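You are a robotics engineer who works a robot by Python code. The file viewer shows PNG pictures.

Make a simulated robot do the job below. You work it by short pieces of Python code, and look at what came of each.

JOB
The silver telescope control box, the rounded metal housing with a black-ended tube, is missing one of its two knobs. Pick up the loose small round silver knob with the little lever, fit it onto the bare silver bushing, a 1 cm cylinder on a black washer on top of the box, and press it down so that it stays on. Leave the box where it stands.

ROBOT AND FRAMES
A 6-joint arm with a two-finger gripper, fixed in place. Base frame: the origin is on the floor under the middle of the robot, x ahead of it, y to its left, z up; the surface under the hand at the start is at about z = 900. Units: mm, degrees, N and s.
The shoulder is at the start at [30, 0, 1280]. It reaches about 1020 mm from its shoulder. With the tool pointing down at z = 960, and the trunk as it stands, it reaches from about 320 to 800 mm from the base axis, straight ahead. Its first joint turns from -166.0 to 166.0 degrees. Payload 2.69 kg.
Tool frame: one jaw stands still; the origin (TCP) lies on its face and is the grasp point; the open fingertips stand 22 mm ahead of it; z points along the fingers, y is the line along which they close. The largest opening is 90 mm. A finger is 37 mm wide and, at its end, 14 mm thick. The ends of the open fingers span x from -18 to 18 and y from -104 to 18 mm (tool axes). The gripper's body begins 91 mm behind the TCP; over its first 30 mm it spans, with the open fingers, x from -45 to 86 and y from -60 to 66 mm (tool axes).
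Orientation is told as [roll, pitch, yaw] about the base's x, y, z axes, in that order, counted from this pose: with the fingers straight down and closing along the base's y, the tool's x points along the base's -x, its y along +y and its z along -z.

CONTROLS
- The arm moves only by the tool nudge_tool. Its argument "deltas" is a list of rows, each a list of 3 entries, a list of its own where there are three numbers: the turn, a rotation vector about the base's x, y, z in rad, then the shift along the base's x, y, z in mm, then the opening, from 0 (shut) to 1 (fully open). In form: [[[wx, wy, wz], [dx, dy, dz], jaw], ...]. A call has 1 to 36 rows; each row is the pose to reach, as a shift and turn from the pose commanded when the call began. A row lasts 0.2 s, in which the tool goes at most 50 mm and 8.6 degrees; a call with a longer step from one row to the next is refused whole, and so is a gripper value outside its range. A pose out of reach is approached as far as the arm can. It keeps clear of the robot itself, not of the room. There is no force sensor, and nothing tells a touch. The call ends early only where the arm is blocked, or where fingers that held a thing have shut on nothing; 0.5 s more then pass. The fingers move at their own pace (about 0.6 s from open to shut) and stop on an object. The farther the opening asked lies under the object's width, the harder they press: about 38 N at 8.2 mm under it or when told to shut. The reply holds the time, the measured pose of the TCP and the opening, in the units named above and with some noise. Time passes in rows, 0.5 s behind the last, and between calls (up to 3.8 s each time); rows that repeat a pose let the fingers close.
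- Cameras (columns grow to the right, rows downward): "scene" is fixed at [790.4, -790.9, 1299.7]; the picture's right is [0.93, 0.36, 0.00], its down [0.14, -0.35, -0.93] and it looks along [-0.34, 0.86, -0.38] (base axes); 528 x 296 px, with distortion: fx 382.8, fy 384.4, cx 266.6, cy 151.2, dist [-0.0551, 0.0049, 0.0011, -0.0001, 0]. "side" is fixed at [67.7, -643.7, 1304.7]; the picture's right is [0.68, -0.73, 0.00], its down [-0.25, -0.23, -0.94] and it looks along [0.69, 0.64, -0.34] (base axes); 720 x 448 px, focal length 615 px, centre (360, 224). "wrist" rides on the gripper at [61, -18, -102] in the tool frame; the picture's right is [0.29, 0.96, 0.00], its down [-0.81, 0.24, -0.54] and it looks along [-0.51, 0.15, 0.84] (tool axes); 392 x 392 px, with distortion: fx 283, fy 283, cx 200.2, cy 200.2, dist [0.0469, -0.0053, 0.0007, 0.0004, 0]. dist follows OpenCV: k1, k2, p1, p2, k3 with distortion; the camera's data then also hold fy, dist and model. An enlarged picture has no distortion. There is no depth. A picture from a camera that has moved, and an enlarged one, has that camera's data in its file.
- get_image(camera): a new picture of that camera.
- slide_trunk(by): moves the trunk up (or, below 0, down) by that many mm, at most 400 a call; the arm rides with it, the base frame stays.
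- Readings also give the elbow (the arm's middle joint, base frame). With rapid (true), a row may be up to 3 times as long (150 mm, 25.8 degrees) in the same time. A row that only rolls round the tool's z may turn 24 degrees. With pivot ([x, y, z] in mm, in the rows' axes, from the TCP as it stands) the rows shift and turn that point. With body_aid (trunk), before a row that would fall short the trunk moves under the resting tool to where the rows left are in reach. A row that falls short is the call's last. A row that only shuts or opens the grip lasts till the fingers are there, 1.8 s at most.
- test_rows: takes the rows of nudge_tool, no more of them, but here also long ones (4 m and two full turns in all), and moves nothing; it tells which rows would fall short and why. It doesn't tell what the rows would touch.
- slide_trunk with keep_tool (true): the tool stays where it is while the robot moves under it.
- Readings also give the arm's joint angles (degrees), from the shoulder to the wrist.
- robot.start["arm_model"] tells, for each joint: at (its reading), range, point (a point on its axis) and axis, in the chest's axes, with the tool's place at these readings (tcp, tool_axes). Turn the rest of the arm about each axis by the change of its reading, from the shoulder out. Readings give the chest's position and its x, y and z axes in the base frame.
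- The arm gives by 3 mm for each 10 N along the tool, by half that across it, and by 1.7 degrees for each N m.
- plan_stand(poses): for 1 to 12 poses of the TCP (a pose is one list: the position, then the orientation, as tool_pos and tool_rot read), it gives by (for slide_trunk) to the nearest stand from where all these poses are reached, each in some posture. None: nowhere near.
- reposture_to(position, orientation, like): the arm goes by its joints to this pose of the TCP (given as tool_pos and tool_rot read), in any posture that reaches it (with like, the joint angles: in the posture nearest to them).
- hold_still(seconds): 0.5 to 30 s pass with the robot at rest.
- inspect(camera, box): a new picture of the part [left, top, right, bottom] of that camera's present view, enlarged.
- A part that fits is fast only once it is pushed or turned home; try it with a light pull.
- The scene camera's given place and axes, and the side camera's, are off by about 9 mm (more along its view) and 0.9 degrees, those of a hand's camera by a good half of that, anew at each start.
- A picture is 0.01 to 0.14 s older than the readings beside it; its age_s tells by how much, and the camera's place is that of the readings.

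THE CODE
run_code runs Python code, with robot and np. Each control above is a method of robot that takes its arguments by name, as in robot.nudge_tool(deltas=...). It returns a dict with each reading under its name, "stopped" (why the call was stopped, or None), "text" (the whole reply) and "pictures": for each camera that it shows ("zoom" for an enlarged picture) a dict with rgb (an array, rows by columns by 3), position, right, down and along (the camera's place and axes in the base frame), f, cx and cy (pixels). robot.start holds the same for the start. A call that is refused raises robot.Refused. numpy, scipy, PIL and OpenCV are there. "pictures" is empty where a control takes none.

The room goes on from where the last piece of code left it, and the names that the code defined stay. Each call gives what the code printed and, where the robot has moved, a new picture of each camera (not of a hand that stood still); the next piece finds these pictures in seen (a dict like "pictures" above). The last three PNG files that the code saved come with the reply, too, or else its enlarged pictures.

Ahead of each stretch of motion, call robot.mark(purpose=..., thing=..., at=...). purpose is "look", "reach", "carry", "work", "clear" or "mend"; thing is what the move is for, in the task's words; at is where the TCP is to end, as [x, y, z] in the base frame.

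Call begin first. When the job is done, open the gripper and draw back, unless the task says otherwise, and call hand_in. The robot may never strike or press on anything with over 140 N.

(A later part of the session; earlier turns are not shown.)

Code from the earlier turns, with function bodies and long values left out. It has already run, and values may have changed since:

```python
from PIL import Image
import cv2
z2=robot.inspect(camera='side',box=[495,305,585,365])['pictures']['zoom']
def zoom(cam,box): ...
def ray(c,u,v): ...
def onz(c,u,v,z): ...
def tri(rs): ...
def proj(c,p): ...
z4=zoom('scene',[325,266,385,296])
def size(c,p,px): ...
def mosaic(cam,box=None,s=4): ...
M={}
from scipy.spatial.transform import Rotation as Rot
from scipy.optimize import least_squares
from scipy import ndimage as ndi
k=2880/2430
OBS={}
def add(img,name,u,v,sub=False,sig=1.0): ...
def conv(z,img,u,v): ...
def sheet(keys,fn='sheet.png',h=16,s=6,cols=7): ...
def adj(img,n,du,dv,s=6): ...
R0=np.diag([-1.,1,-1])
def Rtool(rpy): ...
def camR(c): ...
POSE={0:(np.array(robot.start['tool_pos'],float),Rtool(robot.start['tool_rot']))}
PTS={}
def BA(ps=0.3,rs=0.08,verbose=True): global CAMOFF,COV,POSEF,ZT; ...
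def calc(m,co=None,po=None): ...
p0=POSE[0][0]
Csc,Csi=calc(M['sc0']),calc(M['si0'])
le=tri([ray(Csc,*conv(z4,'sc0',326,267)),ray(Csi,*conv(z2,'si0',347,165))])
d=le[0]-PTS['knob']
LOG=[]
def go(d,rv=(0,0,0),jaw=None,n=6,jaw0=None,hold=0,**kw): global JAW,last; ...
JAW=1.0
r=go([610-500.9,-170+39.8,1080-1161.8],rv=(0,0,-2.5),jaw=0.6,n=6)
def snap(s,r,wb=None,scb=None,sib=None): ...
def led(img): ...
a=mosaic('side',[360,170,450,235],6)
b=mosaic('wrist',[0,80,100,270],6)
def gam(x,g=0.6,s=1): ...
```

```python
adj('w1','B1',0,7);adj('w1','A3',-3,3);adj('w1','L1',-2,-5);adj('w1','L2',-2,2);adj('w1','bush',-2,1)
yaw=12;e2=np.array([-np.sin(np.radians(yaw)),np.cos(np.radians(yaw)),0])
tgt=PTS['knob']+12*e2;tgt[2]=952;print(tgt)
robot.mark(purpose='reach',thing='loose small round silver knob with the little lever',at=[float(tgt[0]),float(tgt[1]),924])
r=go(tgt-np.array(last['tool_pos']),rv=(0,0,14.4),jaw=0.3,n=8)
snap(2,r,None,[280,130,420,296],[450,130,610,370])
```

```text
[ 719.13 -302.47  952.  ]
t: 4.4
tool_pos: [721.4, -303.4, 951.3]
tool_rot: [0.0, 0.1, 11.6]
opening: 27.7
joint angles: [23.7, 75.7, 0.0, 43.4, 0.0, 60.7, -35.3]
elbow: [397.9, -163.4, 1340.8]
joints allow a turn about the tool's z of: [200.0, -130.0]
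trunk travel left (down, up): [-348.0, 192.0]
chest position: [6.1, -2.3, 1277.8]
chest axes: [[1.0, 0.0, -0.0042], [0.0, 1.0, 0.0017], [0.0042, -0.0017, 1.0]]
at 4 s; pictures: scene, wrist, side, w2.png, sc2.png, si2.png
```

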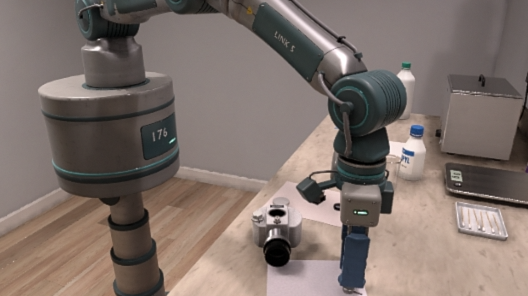

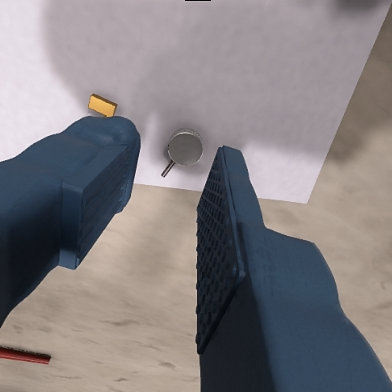

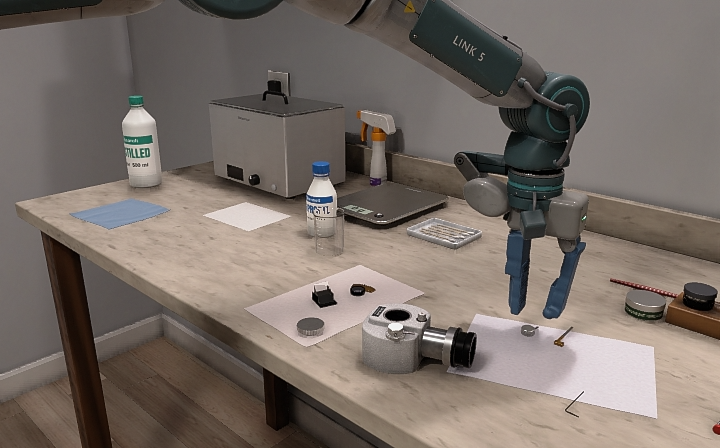

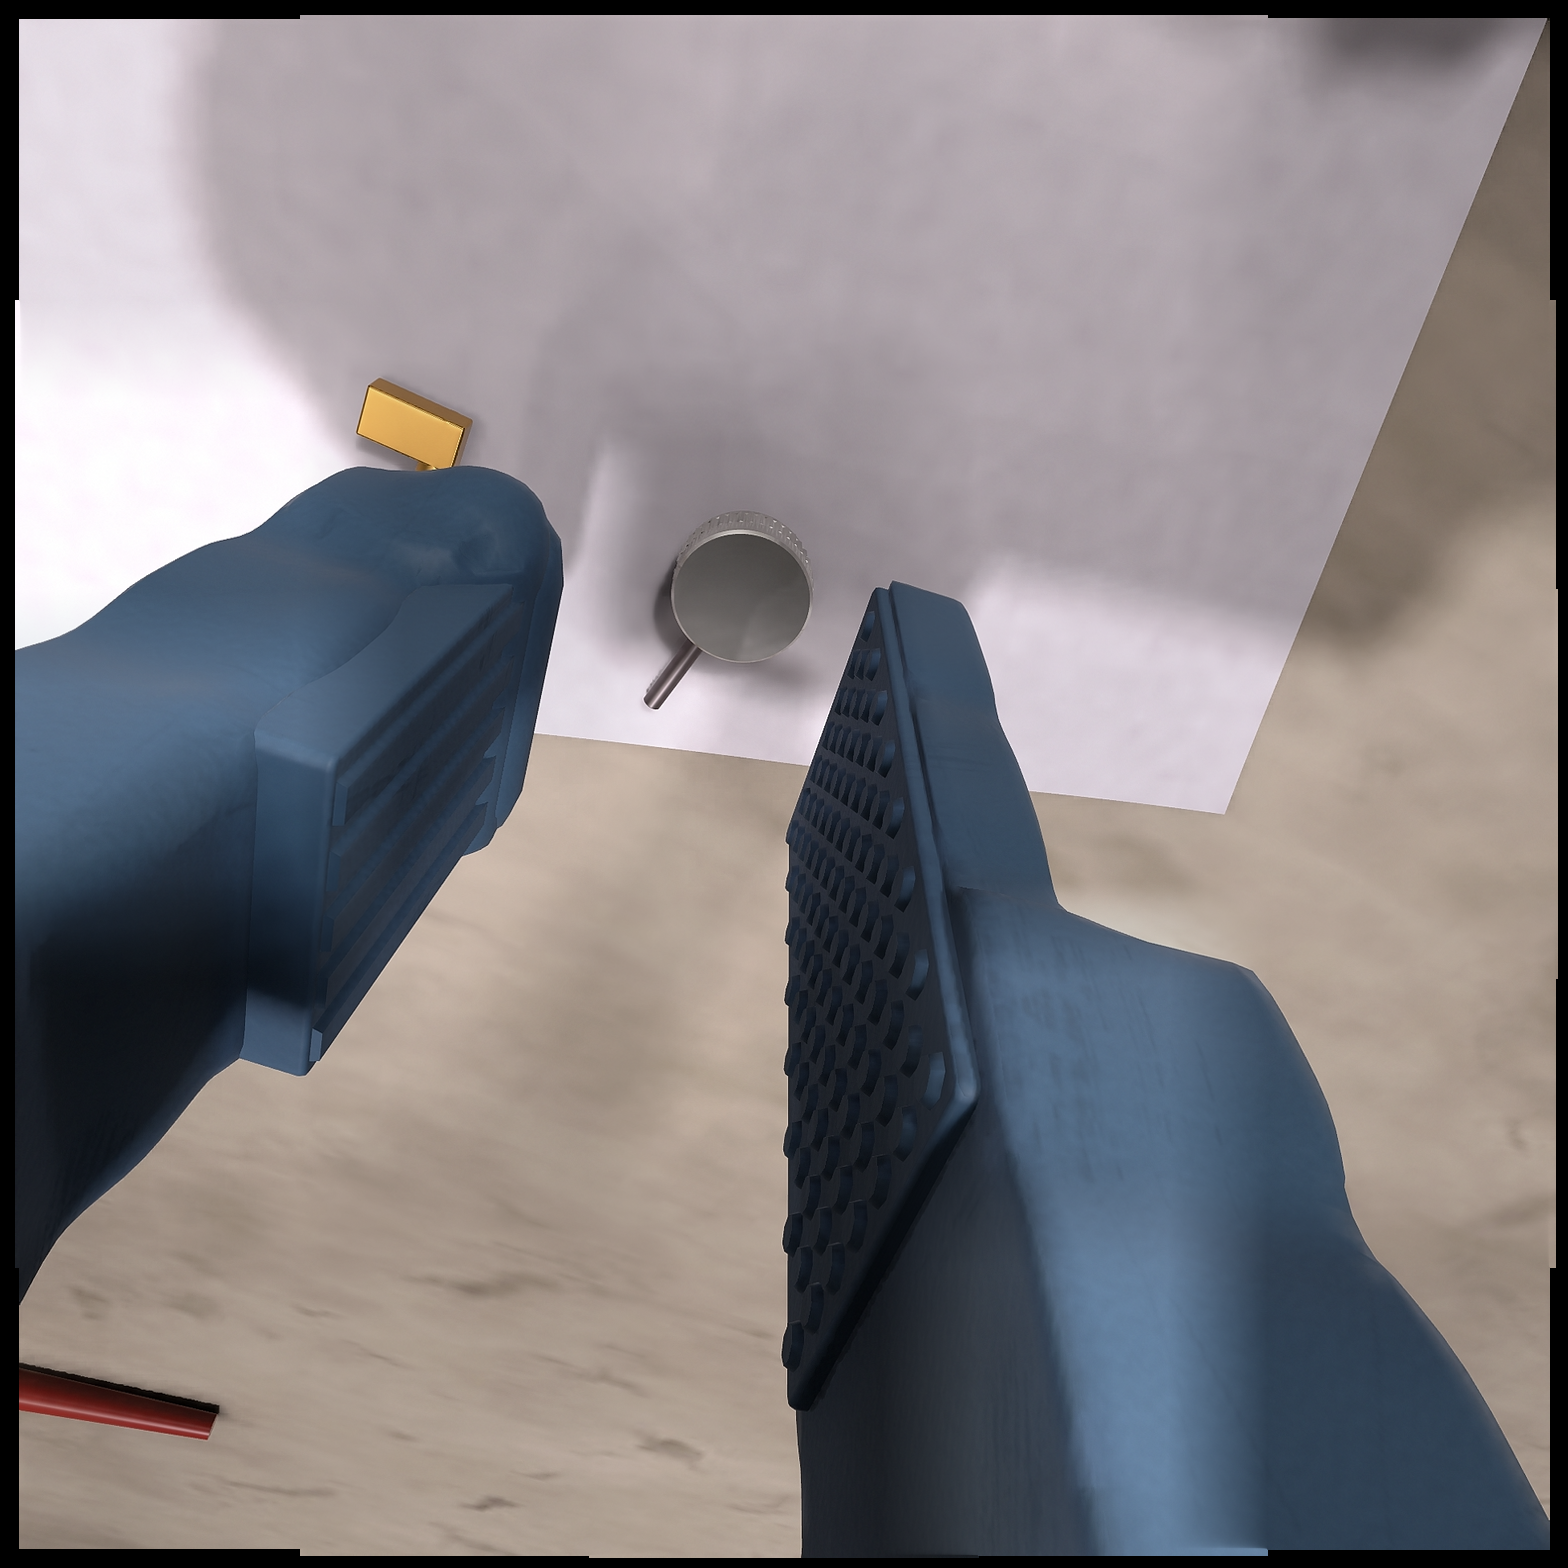

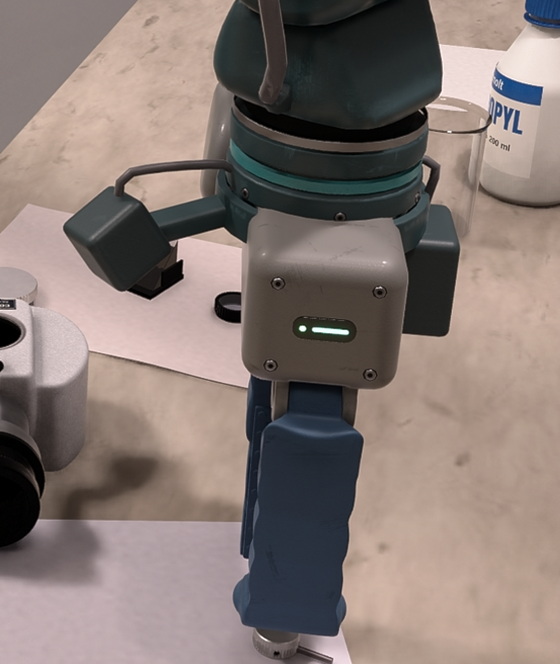

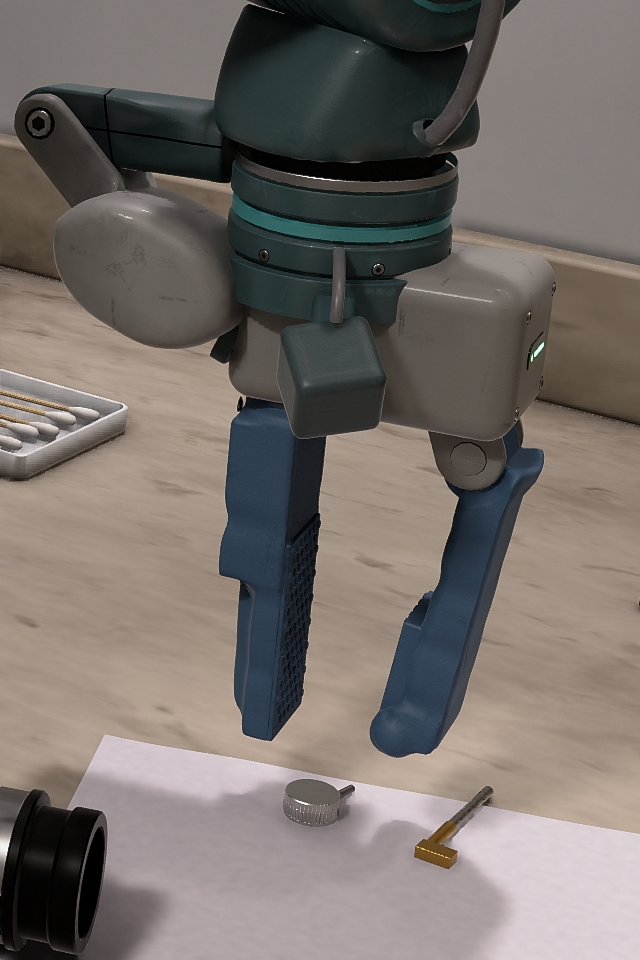

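```python
add('w2','B1',1225,814,sub=True);add('w2','knob',742,597.5)
for n,p in dict(t_s1=(278,283.5),t_s2=(380,292),t_s3=(270.5,365.5),t_s4=(370.5,374.5),t_led=(303,328.5)).items(): add('sc2',n,*p)
led('sc2')
for n,p in dict(t_tipn=(272,740),t_topn=(288,545)).items(): add('si2',n,*p,sig=2)
add('si2','t_led',532.5,356.5)
sheet([k_ for k_ in OBS if k_[0].endswith('2')],cols=5)
BA()
a=mosaic('side',[500,270,580,345],6);a['stop']=2;M['si2z']=a
b=mosaic('wrist',[85,105,225,225],6);b['stop']=2;M['w2z']=b
Image.fromarray(gam(a['rgb'],0.6,3)).save('a.png');Image.fromarray(gam(b['rgb'],.6,1.5)).save('b.png')
```

```text
cost 33.59022545044379 table 900.9161611027381 0.6969525886589009
{'scene': array([-13.38,   5.47,   9.31,   0.39,   0.16,   0.46]), 'side': array([ 3.82, 10.1 , -4.43,  0.04,  0.15,  0.27]), 'wrist': array([-6.42, -1.23, 16.78, -0.38, -0.16, -0.01])} [0.64 0.47 0.71 0.11 0.12 0.11]
stop 0 [-0.4   0.23 -0.36  0.06 -0.01 -0.01]
stop 1 [ 0.49 -0.16  0.24 -0.06  0.04  0.02]
stop 2 [-0.04 -0.09  0.09  0.03 -0.04 -0.01]
A1 [514.03   5.77 900.93] [0.84 0.73 0.71]
A2 [733.72  -8.93 900.9 ] [0.94 0.76 0.72]
A3 [ 724.38 -148.76  900.78] [0.76 0.61 0.71]
A4 [ 504.93 -134.22  901.17] [0.74 0.68 0.72]
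B1 [ 721.61 -236.92  900.76] [0.67 0.58 0.7 ]
B2 [ 796.56 -443.89  900.92] [1.34 0.74 0.74]
B3 [ 656.45 -496.2   900.92] [1.22 0.69 0.74]
B4 [ 578.77 -290.55  900.92] [0.94 0.73 0.74]
C1 [704.89 247.27 900.9 ] [1.45 1.32 0.74]
C2 [808.41 393.24 900.94] [2.11 2.   0.74]
C3 [697.72 387.45 900.95] [1.65 2.   0.74]
L1 [ 549.9  -200.11  951.75] [0.67 0.58 0.7 ]
L2 [ 574.24 -191.03  951.84] [0.66 0.56 0.69]
bush [ 582.65 -249.76  960.19] [0.65 0.58 0.69]
knob [ 721.87 -314.02  907.97] [0.67 0.55 0.75]
oknob [ 542.81 -243.63  956.5 ] [0.73 0.7  0.74]
t_led [   7.35  -61.28 -114.62] [0.67 0.54 0.61]
t_s1 [  15.77  -60.71 -129.13] [0.7  0.61 0.63]
t_s2 [ -14.35  -60.86 -129.12] [0.7  0.61 0.63]
t_s3 [  15.8   -60.74 -100.12] [0.68 0.6  0.62]
t_s4 [ -14.38  -60.61 -100.05] [0.68 0.59 0.62]
t_tipf [-15.2    0.51  21.92] [0.62 0.47 0.56]
t_tipn [15.31  0.36 21.75] [0.6  0.46 0.56]
t_topf [-15.     0.58 -44.8 ] [0.7  0.51 0.7 ]
t_topn [ 15.4    0.58 -45.15] [0.65 0.47 0.69]
big {}
at 4 s; pictures: sheet.png, a.png, b.png
```

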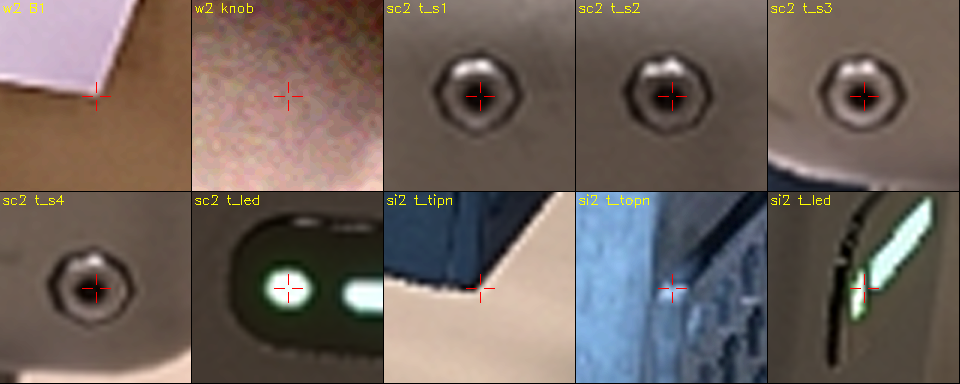

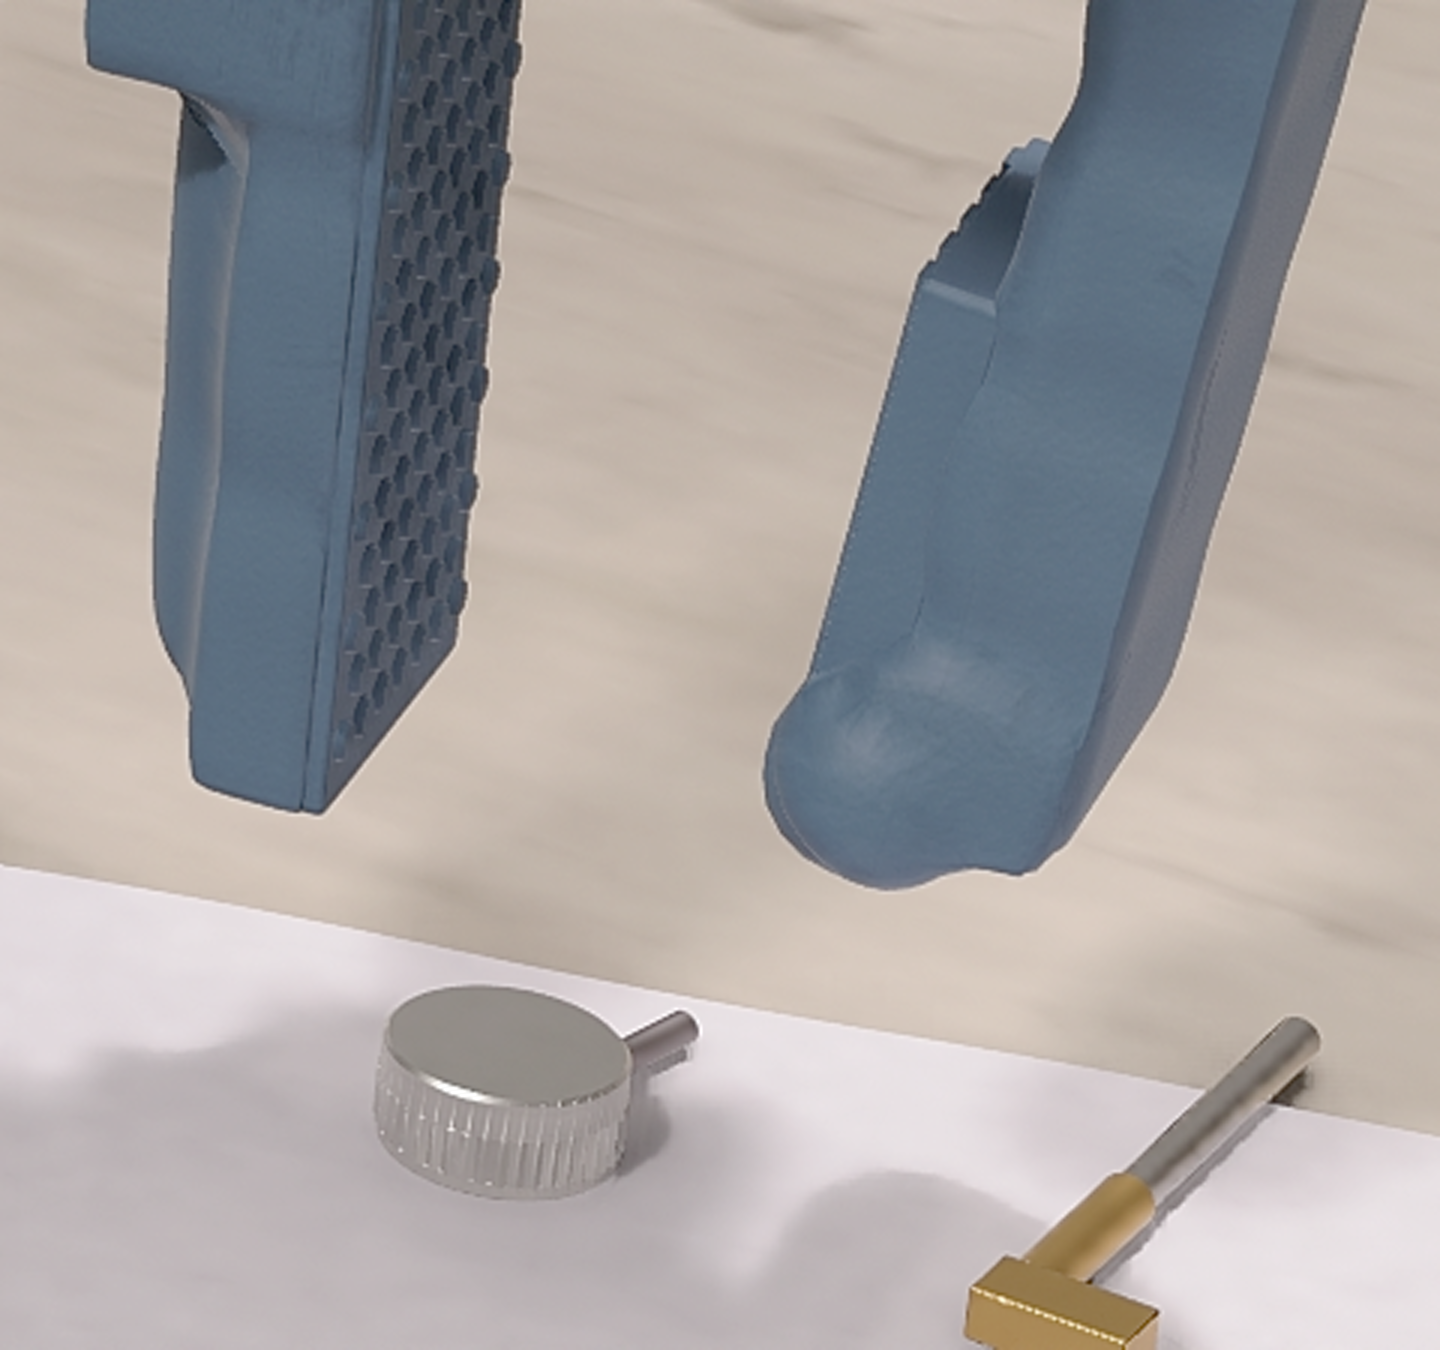

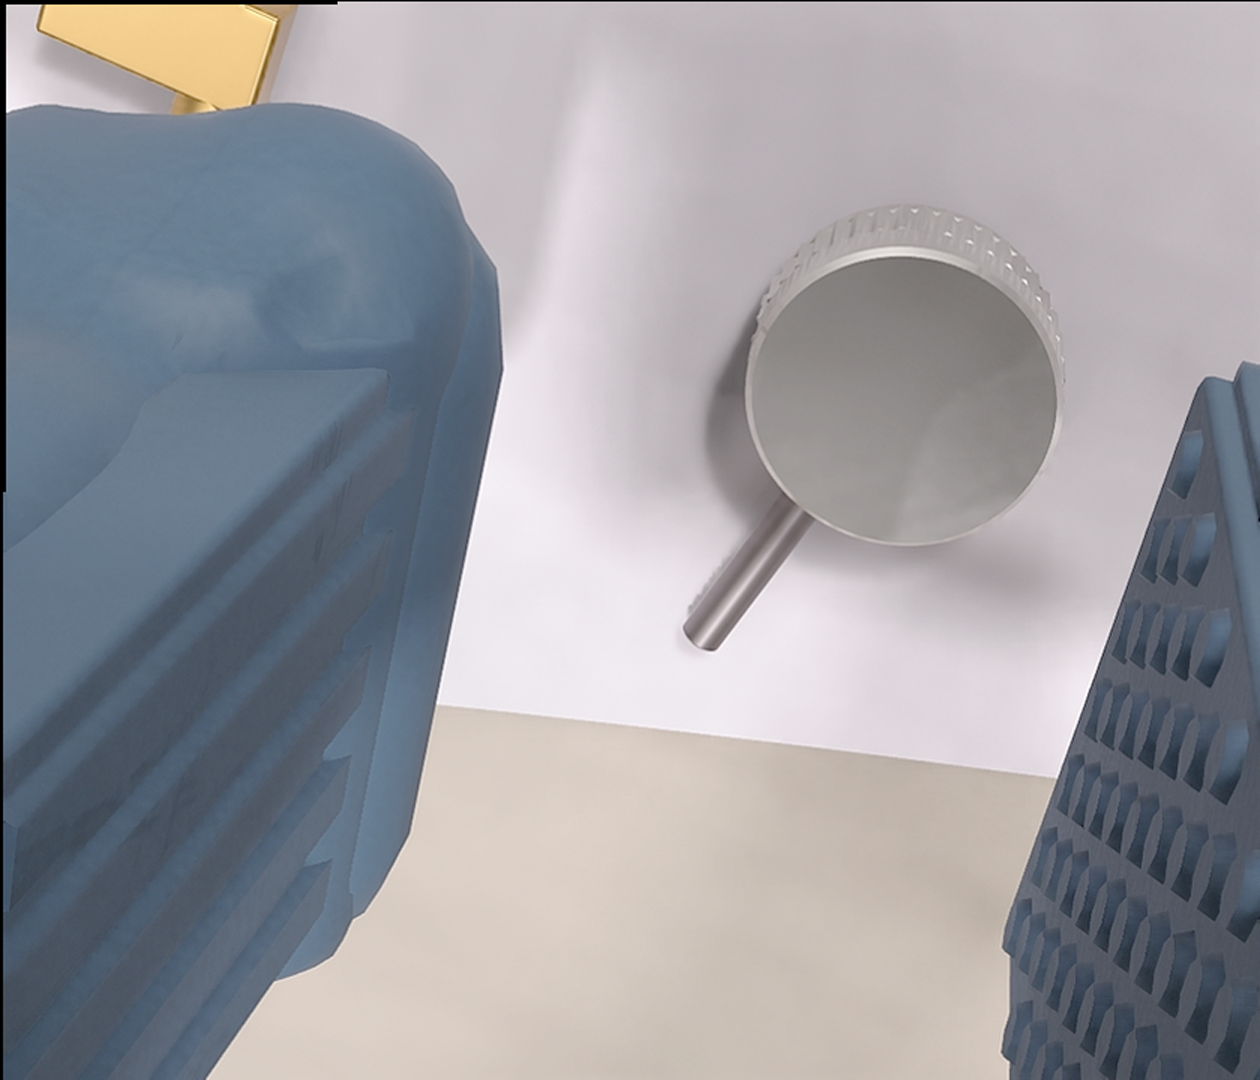

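```python
adj('si2','t_led',-5,6)
def tray(img,u,v):
    o,d=ray(calc(M[img]),u,v);t,R=POSEF[M[img]['stop']];return R.T@(o-t),R.T@d
def segd(o,d,y,z,h):
    xs=np.linspace(-h,h,201);P=np.stack([xs,0*xs+y,0*xs+z],1);return np.linalg.norm(np.cross(P-o,d),axis=1).min()
rs=[tray('si2z',(u-1)/3,(v-1)/3) for u,v in [(764,775),(785,832),(830,875),(885,889),(930,880)]]+[tray('w2z',u/1.5,v/1.5) for u,v in [(497,272),(503,370),(470,540),(437,705),(410,830),(365,910),(380,122),(300,103)]]
so=least_squares(lambda x:[segd(o,d,*x[:3])-x[3] for o,d in rs],[-35,14,11.5,7]);print('cap2',so.x,so.fun)
rs=[tray('si1z',u/2.5,v/2.5) for u,v in [(750,720),(765,665),(765,775),(800,810),(850,824),(990,790),(1110,742)]]+[tray('w1z',u,v) for u,v in [(401,262),(393,430),(385,598),(366,645),(385,195),(300,100),(215,83)]]
so=least_squares(lambda x:[segd(o,d,*x[:3])-x[3] for o,d in rs],[-60,14,11.5,7]);print('cap1',so.x,so.fun)
print('pivot',tri([tray('si2',467,460),tray('si1',476,543),tray('si0',861*k,191*k)]))
def circ(c,R,n=(0,0,1),N=72):
    n=np.array(n,float);n/=np.linalg.norm(n);a=np.cross(n,[0,1,0]);a/=np.linalg.norm(a);b=np.cross(n,a)
    t=np.linspace(0,2*np.pi,N,endpoint=False);return np.array(c)+R*(np.outer(np.cos(t),a)+np.outer(np.sin(t),b))
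def over(img,sets,s=3,g=0.7,pad=40):
    C=calc(M[img]);P=[np.array([proj(C,p) for p in q]) for q in sets];A=np.vstack(P)
    x0,y0=np.floor(A.min(0)-pad);x1,y1=np.ceil(A.max(0)+pad)
    im=cv2.warpAffine(gam(M[img]['rgb'],g),np.array([[s,0,-s*x0],[0,s,-s*y0]],float),(int((x1-x0)*s),int((y1-y0)*s)),flags=cv2.INTER_CUBIC)
    for q,col in zip(P,[(255,0,0),(0,200,0),(0,0,255),(255,0,255),(255,200,0),(0,255,255)]*3):
        for u,v in q: cv2.circle(im,(int(round((u-x0)*s*16)),int(round((v-y0)*s*16))),16,col,-1,cv2.LINE_AA,4)
    return im
def side_by(ims,fn):
    h=max(i.shape[0] for i in ims);Image.fromarray(np.hstack([np.pad(i,((0,h-i.shape[0]),(0,4),(0,0))) for i in ims])).save(fn)
K=PTS['knob'];sets=[circ(K,8.5),circ([K[0],K[1],ZT],8.8)]
side_by([over('w2z',sets,2,pad=20),over('si2z',sets,5,pad=10),over('sc0',sets,7,pad=6)],'a.png')
```

```text
cap2 [-36.58   9.65  11.82   8.04] [-0.23 -0.22 -0.   -0.01 -0.15  0.09  0.17  0.21  0.2   0.11 -0.56  0.3
  0.1 ]
cap1 [-62.27   8.75  11.9    8.23] [-0.04 -0.06 -0.03 -0.11 -0.35  0.17 -0.01  0.16  0.17  0.17 -0.51  0.08
  0.38 -0.02]
pivot (array([ 13.31, -48.25, -82.96]), [0.6677775671946524, 0.18028897068295394, 0.6692984677933201])
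at 4 s; pictures: a.png
```

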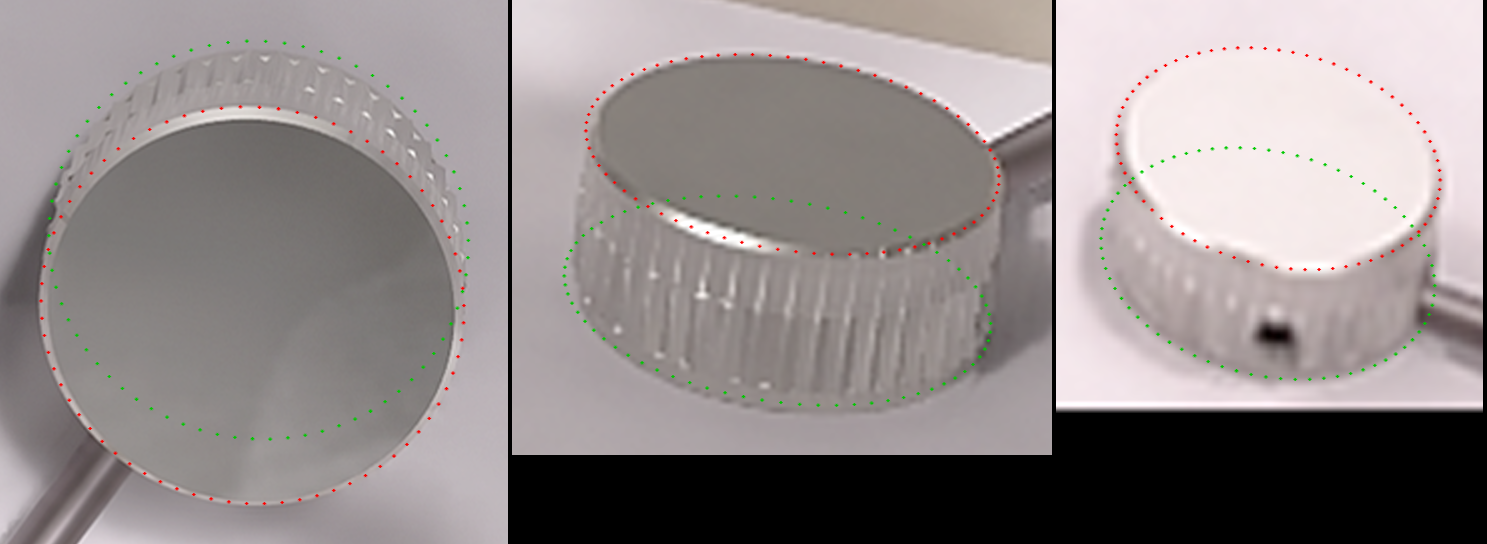

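```python
def rect(img,xp,ys=(-65,25),zs=(-25,30),s=14,g=0.55):
    C=calc(M[img]);t,R=POSEF[M[img]['stop']]
    Y,Z=np.meshgrid(np.arange(ys[1],ys[0],-1/s),np.arange(zs[0],zs[1],1/s))
    P=np.stack([0*Y+xp,Y,Z],-1)@R.T+t-C['position'];w=P@C['along']
    im=cv2.remap(gam(M[img]['rgb'],g),(C['cx']+C['f']*(P@C['right'])/w).astype(np.float32),(C['cy']+C['f']*(P@C['down'])/w).astype(np.float32),cv2.INTER_CUBIC)
    for y in range(ys[0],ys[1]+1,5):
        for z in range(zs[0],zs[1]+1,5):
            cv2.circle(im,(int((ys[1]-y)*s),int((z-zs[0])*s)),2,(255,0,0),-1)
        cv2.putText(im,str(y),(int((ys[1]-y)*s)-10,14),0,.45,(255,255,0))
    for z in range(zs[0],zs[1]+1,5): cv2.putText(im,str(z),(2,int((z-zs[0])*s)+4),0,.45,(255,0,0))
    return im
Image.fromarray(rect('si2z',15)).save('a.png');Image.fromarray(rect('si1z',15,ys=(-80,20))).save('b.png')
rs=[tray('si2z',(u-1)/3,(v-1)/3) for u,v in [(764,775),(772,735),(770,805),(785,832),(815,865)]]+[tray('w2z',u/1.5,v/1.5) for u,v in [(470,232),(497,272),(503,370),(470,540),(437,705),(410,830),(365,910)]]
so=least_squares(lambda x:[segd(o,d,*x[:3])-x[3] for o,d in rs],[-35,14,11.5,7]);print('cap2',so.x,so.fun)
so=least_squares(lambda x:[segd(o,d,*x[:3])-7 for o,d in rs],[-35,14,11.5]);print('cap2 r7',so.x,so.fun)
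a=mosaic('scene',[330,255,380,296],6);a['stop']=2;M['sc2z']=a;Image.fromarray(gam(a['rgb'],.55,4)).save('c.png')
```

```text
cap2 [-35.63  10.77  11.06   7.1 ] [-0.13 -0.18 -0.15 -0.21  0.05  0.06  0.26  0.07  0.1   0.09  0.01  0.03]
cap2 r7 [-35.53  10.81  11.1 ] [-0.13 -0.17 -0.16 -0.22  0.07  0.06  0.25  0.07  0.1   0.09  0.01  0.04]
at 4 s; pictures: a.png, b.png, c.png
```

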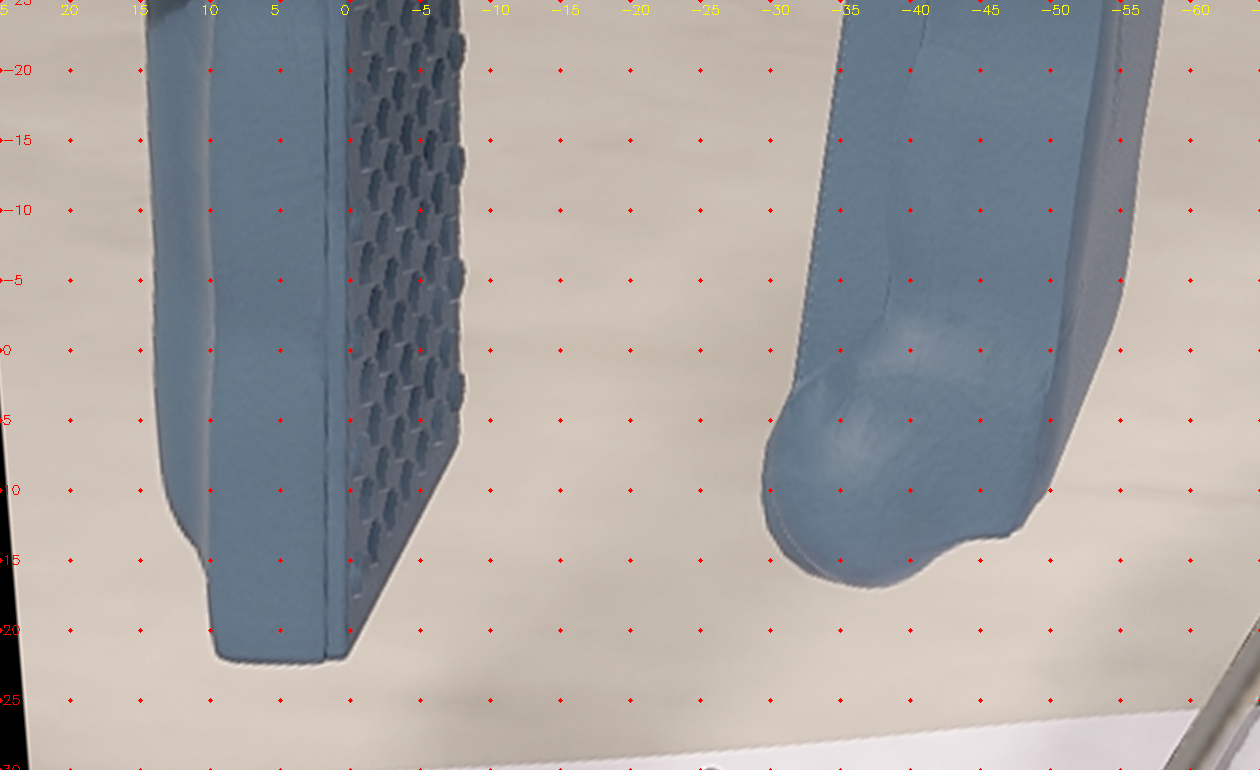

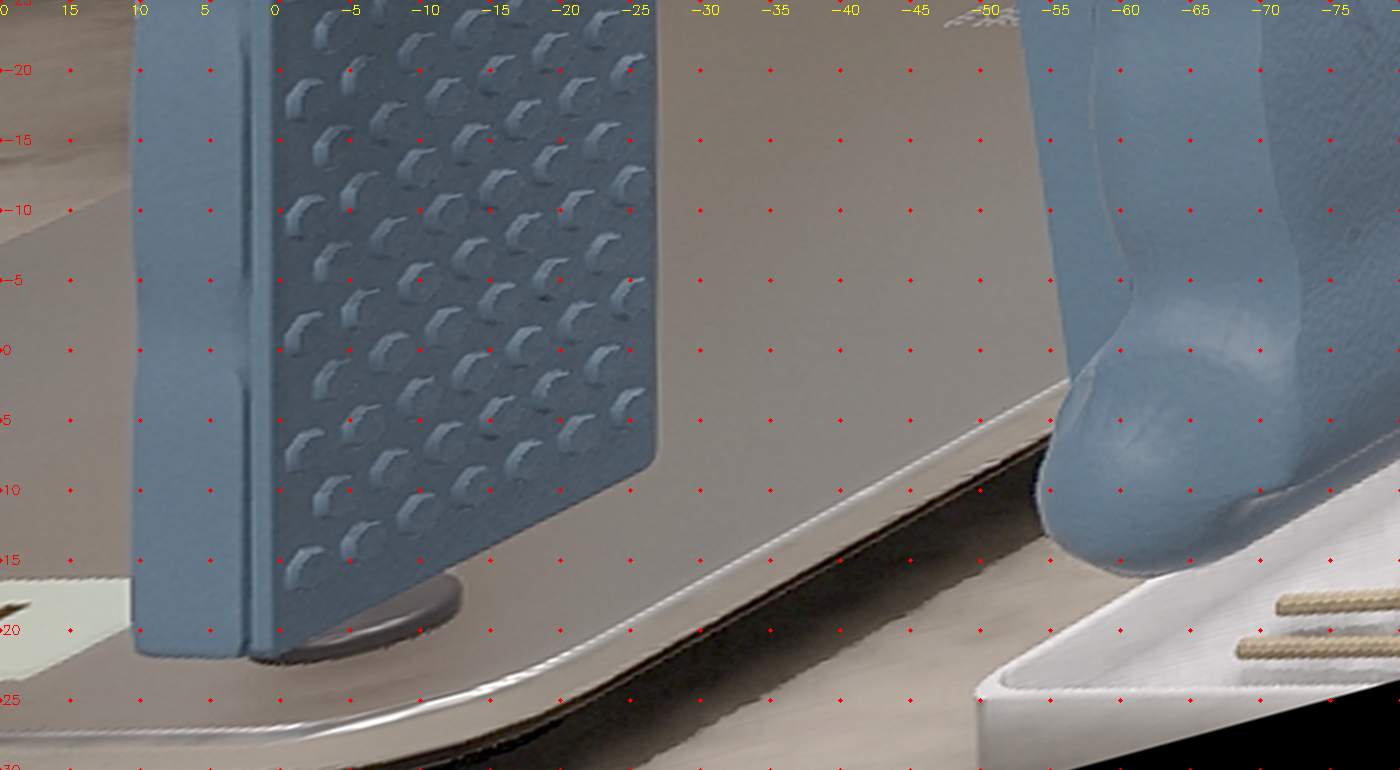

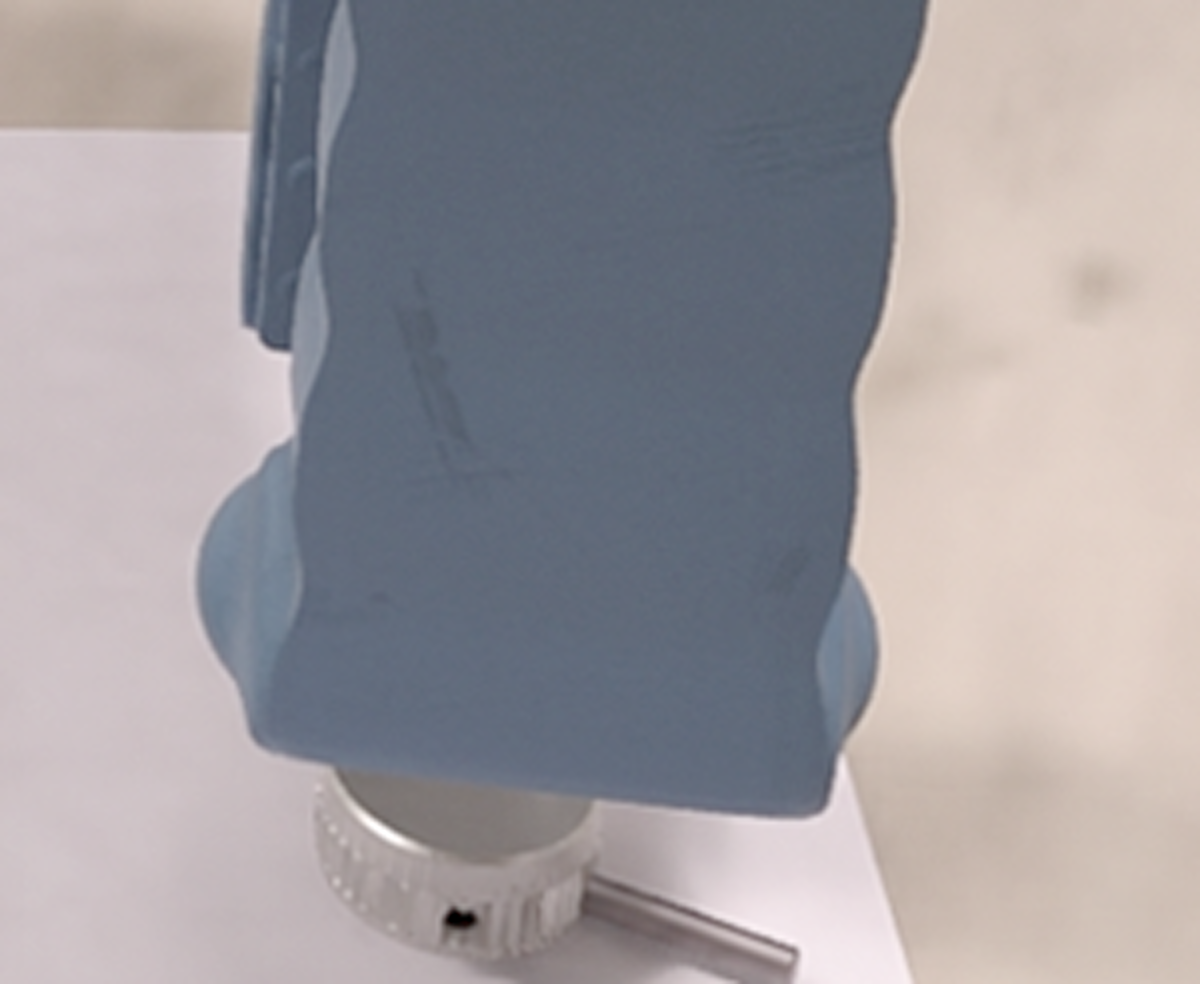

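```python
def cur(): return np.array(last['tool_pos'],float),Rtool(last['tool_rot'])
def rvto(Rn,Rc): return np.degrees(Rot.from_matrix(Rn@Rc.T).as_rotvec())
K=PTS['knob'].copy();Rg=Rtool([14,0,-20])
kt_tool=np.array([0,-8.25-0.5,12.94])
grasp=K-Rg@kt_tool;print('grasp',grasp,'tip z',(grasp+Rg@[0,0,21.9])[2]-ZT)
e2=np.array([np.sin(np.radians(20)),np.cos(np.radians(20)),0])
pre=grasp+[0,0,10]+1.5*e2
t,R=cur();rv=rvto(Rg,Rtool([0.05,0.05,11.8]));print(rv,pre-t)
print(robot.test_rows(deltas=[[list(np.radians(rv)),list(pre-t),0.25],[list(np.radians(rv)),list(grasp-t+[5,-2,-3]),0.25]])['text'])
robot.mark(purpose='reach',thing='loose small round silver knob with the little lever',at=[float(a) for a in grasp])
r=go(pre-t,rv=rv,jaw=21.5/90,n=7)
snap(3,r,[60,60,392,300],[280,130,420,296],[470,150,640,370])
```

```text
grasp [ 723.7  -308.98  922.65] tip z 0.4808555521801736
[ 14.09  -1.06 -31.65] [  2.82  -4.17 -18.65]
every row is in reach
t: 6.9
tool_pos: [725.1, -305.8, 935.7]
tool_rot: [14.1, 0.0, -20.0]
opening: 21.7
joint angles: [28.1, 81.6, 0.0, 34.7, 15.3, 66.4, -14.6]
elbow: [390.5, -189.7, 1298.9]
joints allow a turn about the tool's z of: [180.0, -150.0]
trunk travel left (down, up): [-348.0, 192.0]
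chest position: [5.8, -2.5, 1277.8]
chest axes: [[1.0, 0.0, -0.004], [0.0, 1.0, 0.0019], [0.004, -0.0019, 1.0]]
at 7 s; pictures: scene, wrist, side, w3.png, sc3.png, si3.png
```

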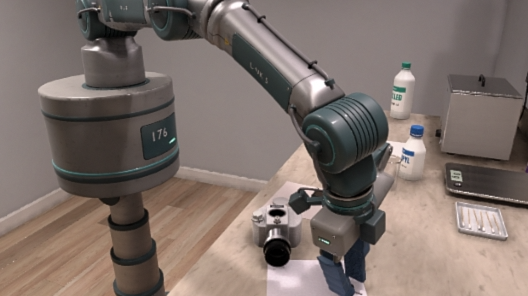

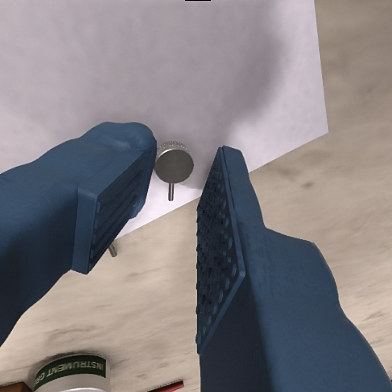

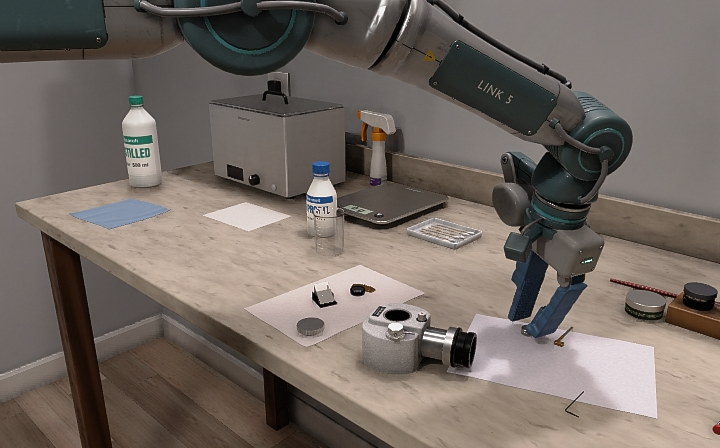

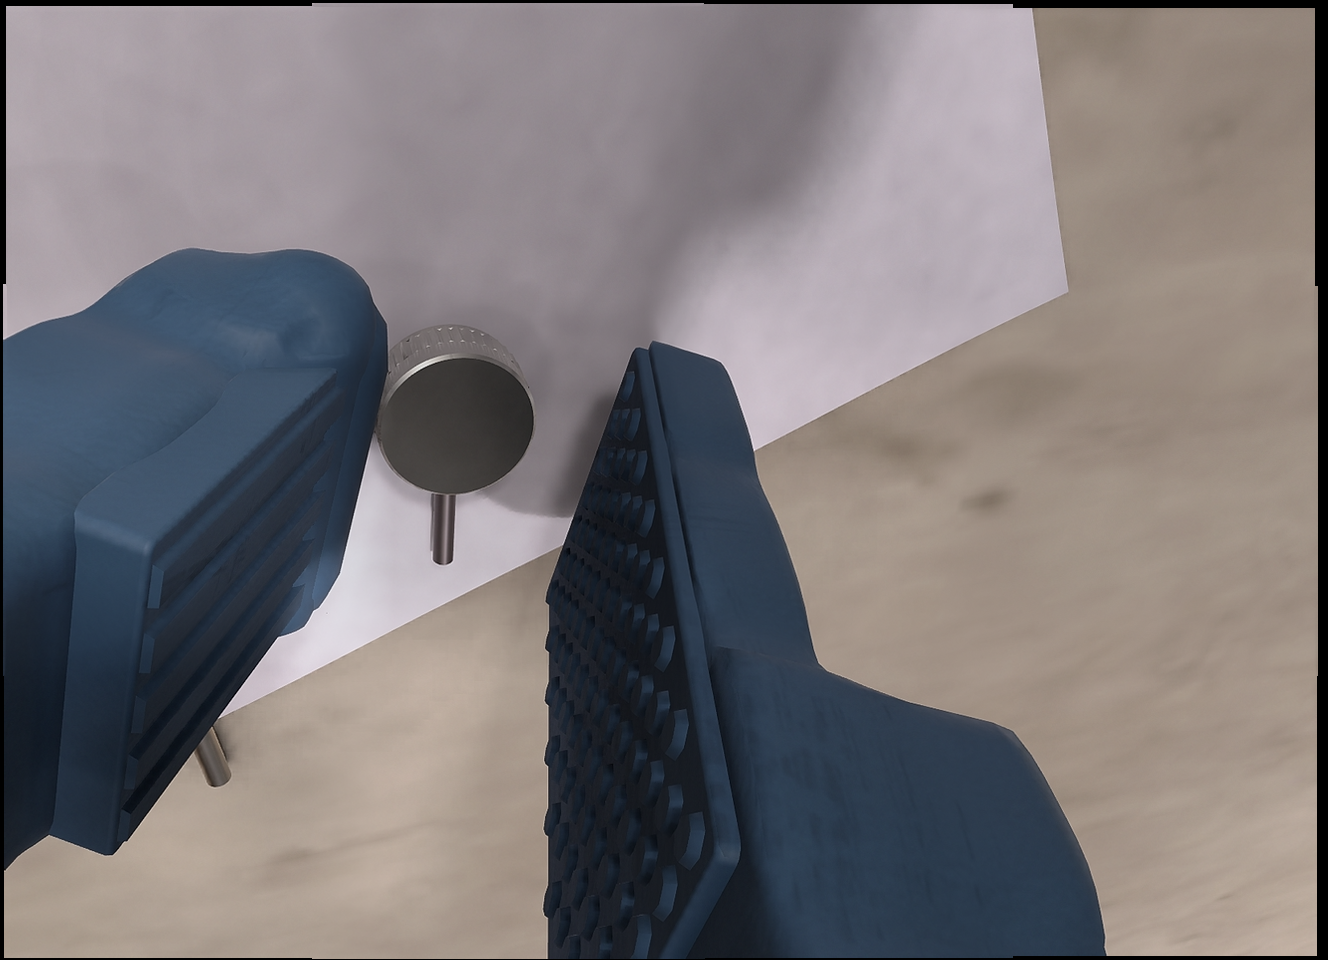

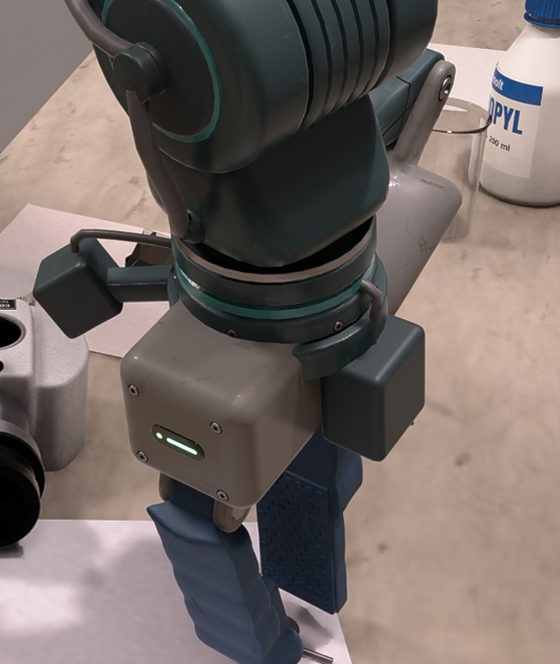

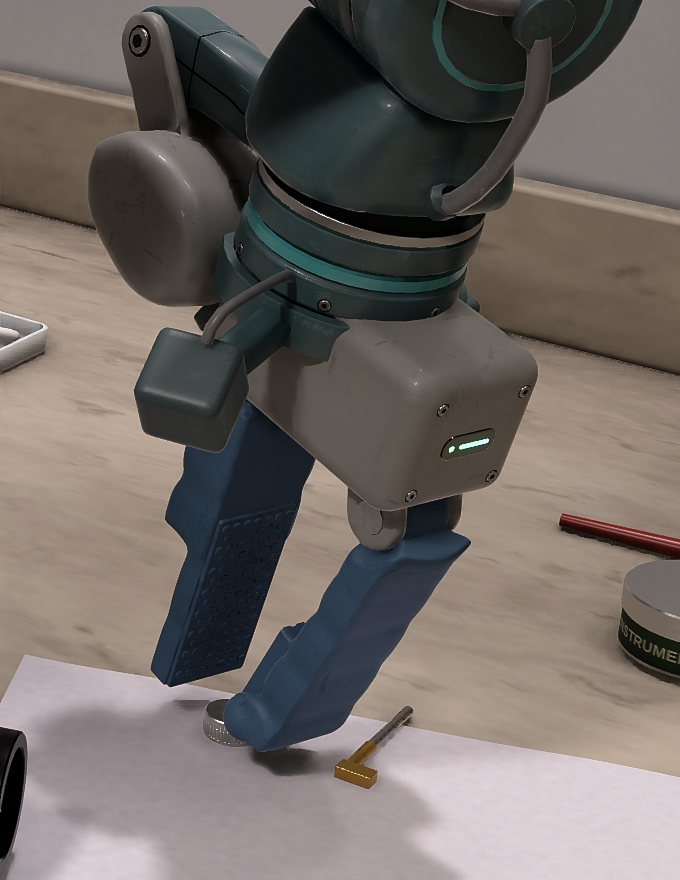

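```python
def projN(C,P):
    Q=np.atleast_2d(P)-C['position'];w=Q@C['along'];return np.stack([C['cx']+C['f']*(Q@C['right'])/w,C['cy']+C['f']*(Q@C['down'])/w],1)
def edges(img,pts,w=6,sign=1,first=False,thr=2):
    g=ndi.gaussian_filter(M[img]['rgb'].astype(float).mean(2),0.8);c=pts.mean(0);out=[]
    T=np.roll(pts,-1,0)-np.roll(pts,1,0)
    for p,tt in zip(pts,T):
        n=np.array([tt[1],-tt[0]]);n/=np.linalg.norm(n);n*=np.sign(n@(p-c));s=np.arange(-w,w+.01,.1)
        v=ndi.map_coordinates(g,[p[1]+s*n[1],p[0]+s*n[0]],order=1);d=ndi.gaussian_filter1d(v,5,order=1)*10
        d=np.abs(d) if sign==0 else d*sign
        pk=[i for i in range(1,len(d)-1) if d[i]>=d[i-1] and d[i]>d[i+1] and d[i]>thr]
        if not pk: continue
        i=pk[0] if first else max(pk,key=lambda i:d[i]);out.append(p+s[i]*n)
    return np.array(out)
def cres(C,E,c,n,R):
    D=C['along']+np.outer((E[:,0]-C['cx'])/C['f'],C['right'])+np.outer((E[:,1]-C['cy'])/C['f'],C['down'])
    P=C['position']+D*(((c-C['position'])@n)/(D@n))[:,None];return np.linalg.norm(P-c,axis=1)-R
b=mosaic('wrist',[130,120,240,230],6);b['stop']=3;M['w3z']=b
add('w3','B1',1068,292,sub=True);add('w3','knob',457,425)
for n,p in dict(t_s1=(133.5,390),t_s2=(216,427.5),t_s3=(142,457),t_s4=(223,495),t_led=(159,435)).items(): add('sc3',n,*p)
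for n,p in dict(t_s1=(443,411),t_s2=(524.5,392),t_s3=(411,496.5),t_s4=(491,477),t_led=(451.5,449)).items(): add('si3',n,*p)
for n,p in dict(t_tipn=(169,686),t_tipf=(242,666)).items(): add('si3',n,*p,sig=2)
led('sc3');led('si3');BA(ps=0.5,verbose=False)
ED={}
for img in ('w2z','w3z'):
    C=calc(M[img]);K=PTS['knob'];x=np.array([K[0],K[1],8.1])
    for w in (8,4):
        E=edges(img,projN(C,circ([x[0],x[1],K[2]],x[2],N=120)),w,1)
        so=least_squares(lambda x:cres(C,E,np.array([x[0],x[1],K[2]]),np.array([0,0,1.]),x[2]),x,loss='soft_l1',f_scale=.03);x=so.x
    ED[img]=E;print(img,x,len(E),np.std(so.fun));add(img,'knob',*proj(C,[x[0],x[1],K[2]]),sig=0.7);OBS.pop((img[:2],'knob'),None)
BA(ps=0.5)
t,R=POSEF[3];print('knob in tool',R.T@(PTS['knob']-t),Rot.from_matrix(R@R0).as_euler('xyz',degrees=True))
sheet([k_ for k_ in OBS if '3' in k_[0]],cols=7)
```

```text
w2z [ 722.14 -313.76    8.17] 118 0.010314743656444858
w3z [ 722.4  -313.72    8.18] 115 0.03131017296392332
cost 36.302931513076885 table 901.3312934803519 0.7082907407977853
{'scene': array([-13.24,   6.71,   9.6 ,   0.36,   0.15,   0.47]), 'side': array([ 4.55, 11.15, -4.67, -0.01,  0.09,  0.27]), 'wrist': array([-6.77, -1.21, 16.95, -0.37, -0.19, -0.  ])} [0.6  0.45 0.7  0.11 0.11 0.12]
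stop 0 [-0.44  0.3  -0.49  0.03 -0.02 -0.  ]
stop 1 [ 0.4  -0.01  0.43 -0.06  0.03  0.01]
stop 2 [-0.13  0.12  0.46  0.02 -0.07  0.01]
stop 3 [ 0.2  -0.55 -0.42  0.06  0.03 -0.01]
A1 [514.47   5.48 901.31] [0.87 0.77 0.73]
A2 [733.91  -9.13 901.33] [0.96 0.79 0.73]
A3 [ 724.61 -148.76  901.24] [0.77 0.61 0.72]
A4 [ 505.42 -134.25  901.57] [0.75 0.67 0.73]
B1 [ 721.81 -236.82  901.22] [0.68 0.57 0.71]
B2 [ 797.62 -443.21  901.33] [1.4  0.77 0.75]
B3 [ 657.39 -495.54  901.33] [1.25 0.71 0.75]
B4 [ 579.39 -290.2   901.33] [0.94 0.71 0.75]
C1 [704.92 246.46 901.31] [1.49 1.4  0.75]
C2 [808.19 392.08 901.35] [2.13 2.07 0.75]
C3 [697.73 386.17 901.34] [1.71 2.05 0.76]
L1 [ 550.3  -199.99  952.13] [0.66 0.57 0.71]
L2 [ 574.6  -190.93  952.22] [0.66 0.55 0.7 ]
bush [ 582.99 -249.55  960.62] [0.64 0.56 0.7 ]
knob [ 722.22 -313.79  908.8 ] [0.66 0.54 0.74]
oknob [ 543.24 -243.42  956.89] [0.73 0.68 0.75]
t_led [   6.96  -60.9  -114.5 ] [0.61 0.48 0.62]
t_s1 [  15.38  -60.35 -128.96] [0.64 0.53 0.64]
t_s2 [ -14.7   -60.47 -128.97] [0.64 0.53 0.64]
t_s3 [ 15.41 -60.44 -99.96] [0.62 0.51 0.63]
t_s4 [-14.72 -60.32 -99.9 ] [0.62 0.51 0.63]
t_tipf [-15.45   0.52  21.83] [0.59 0.46 0.55]
t_tipn [14.98  0.37 21.62] [0.58 0.44 0.56]
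t_topf [-15.11   0.52 -44.81] [0.69 0.51 0.7 ]
t_topn [ 15.22   0.54 -45.19] [0.63 0.46 0.69]
big {}
knob in tool [  0.33 -14.27  23.7 ] [ 14.15   0.05 -20.01]
at 7 s; pictures: sheet.png
```

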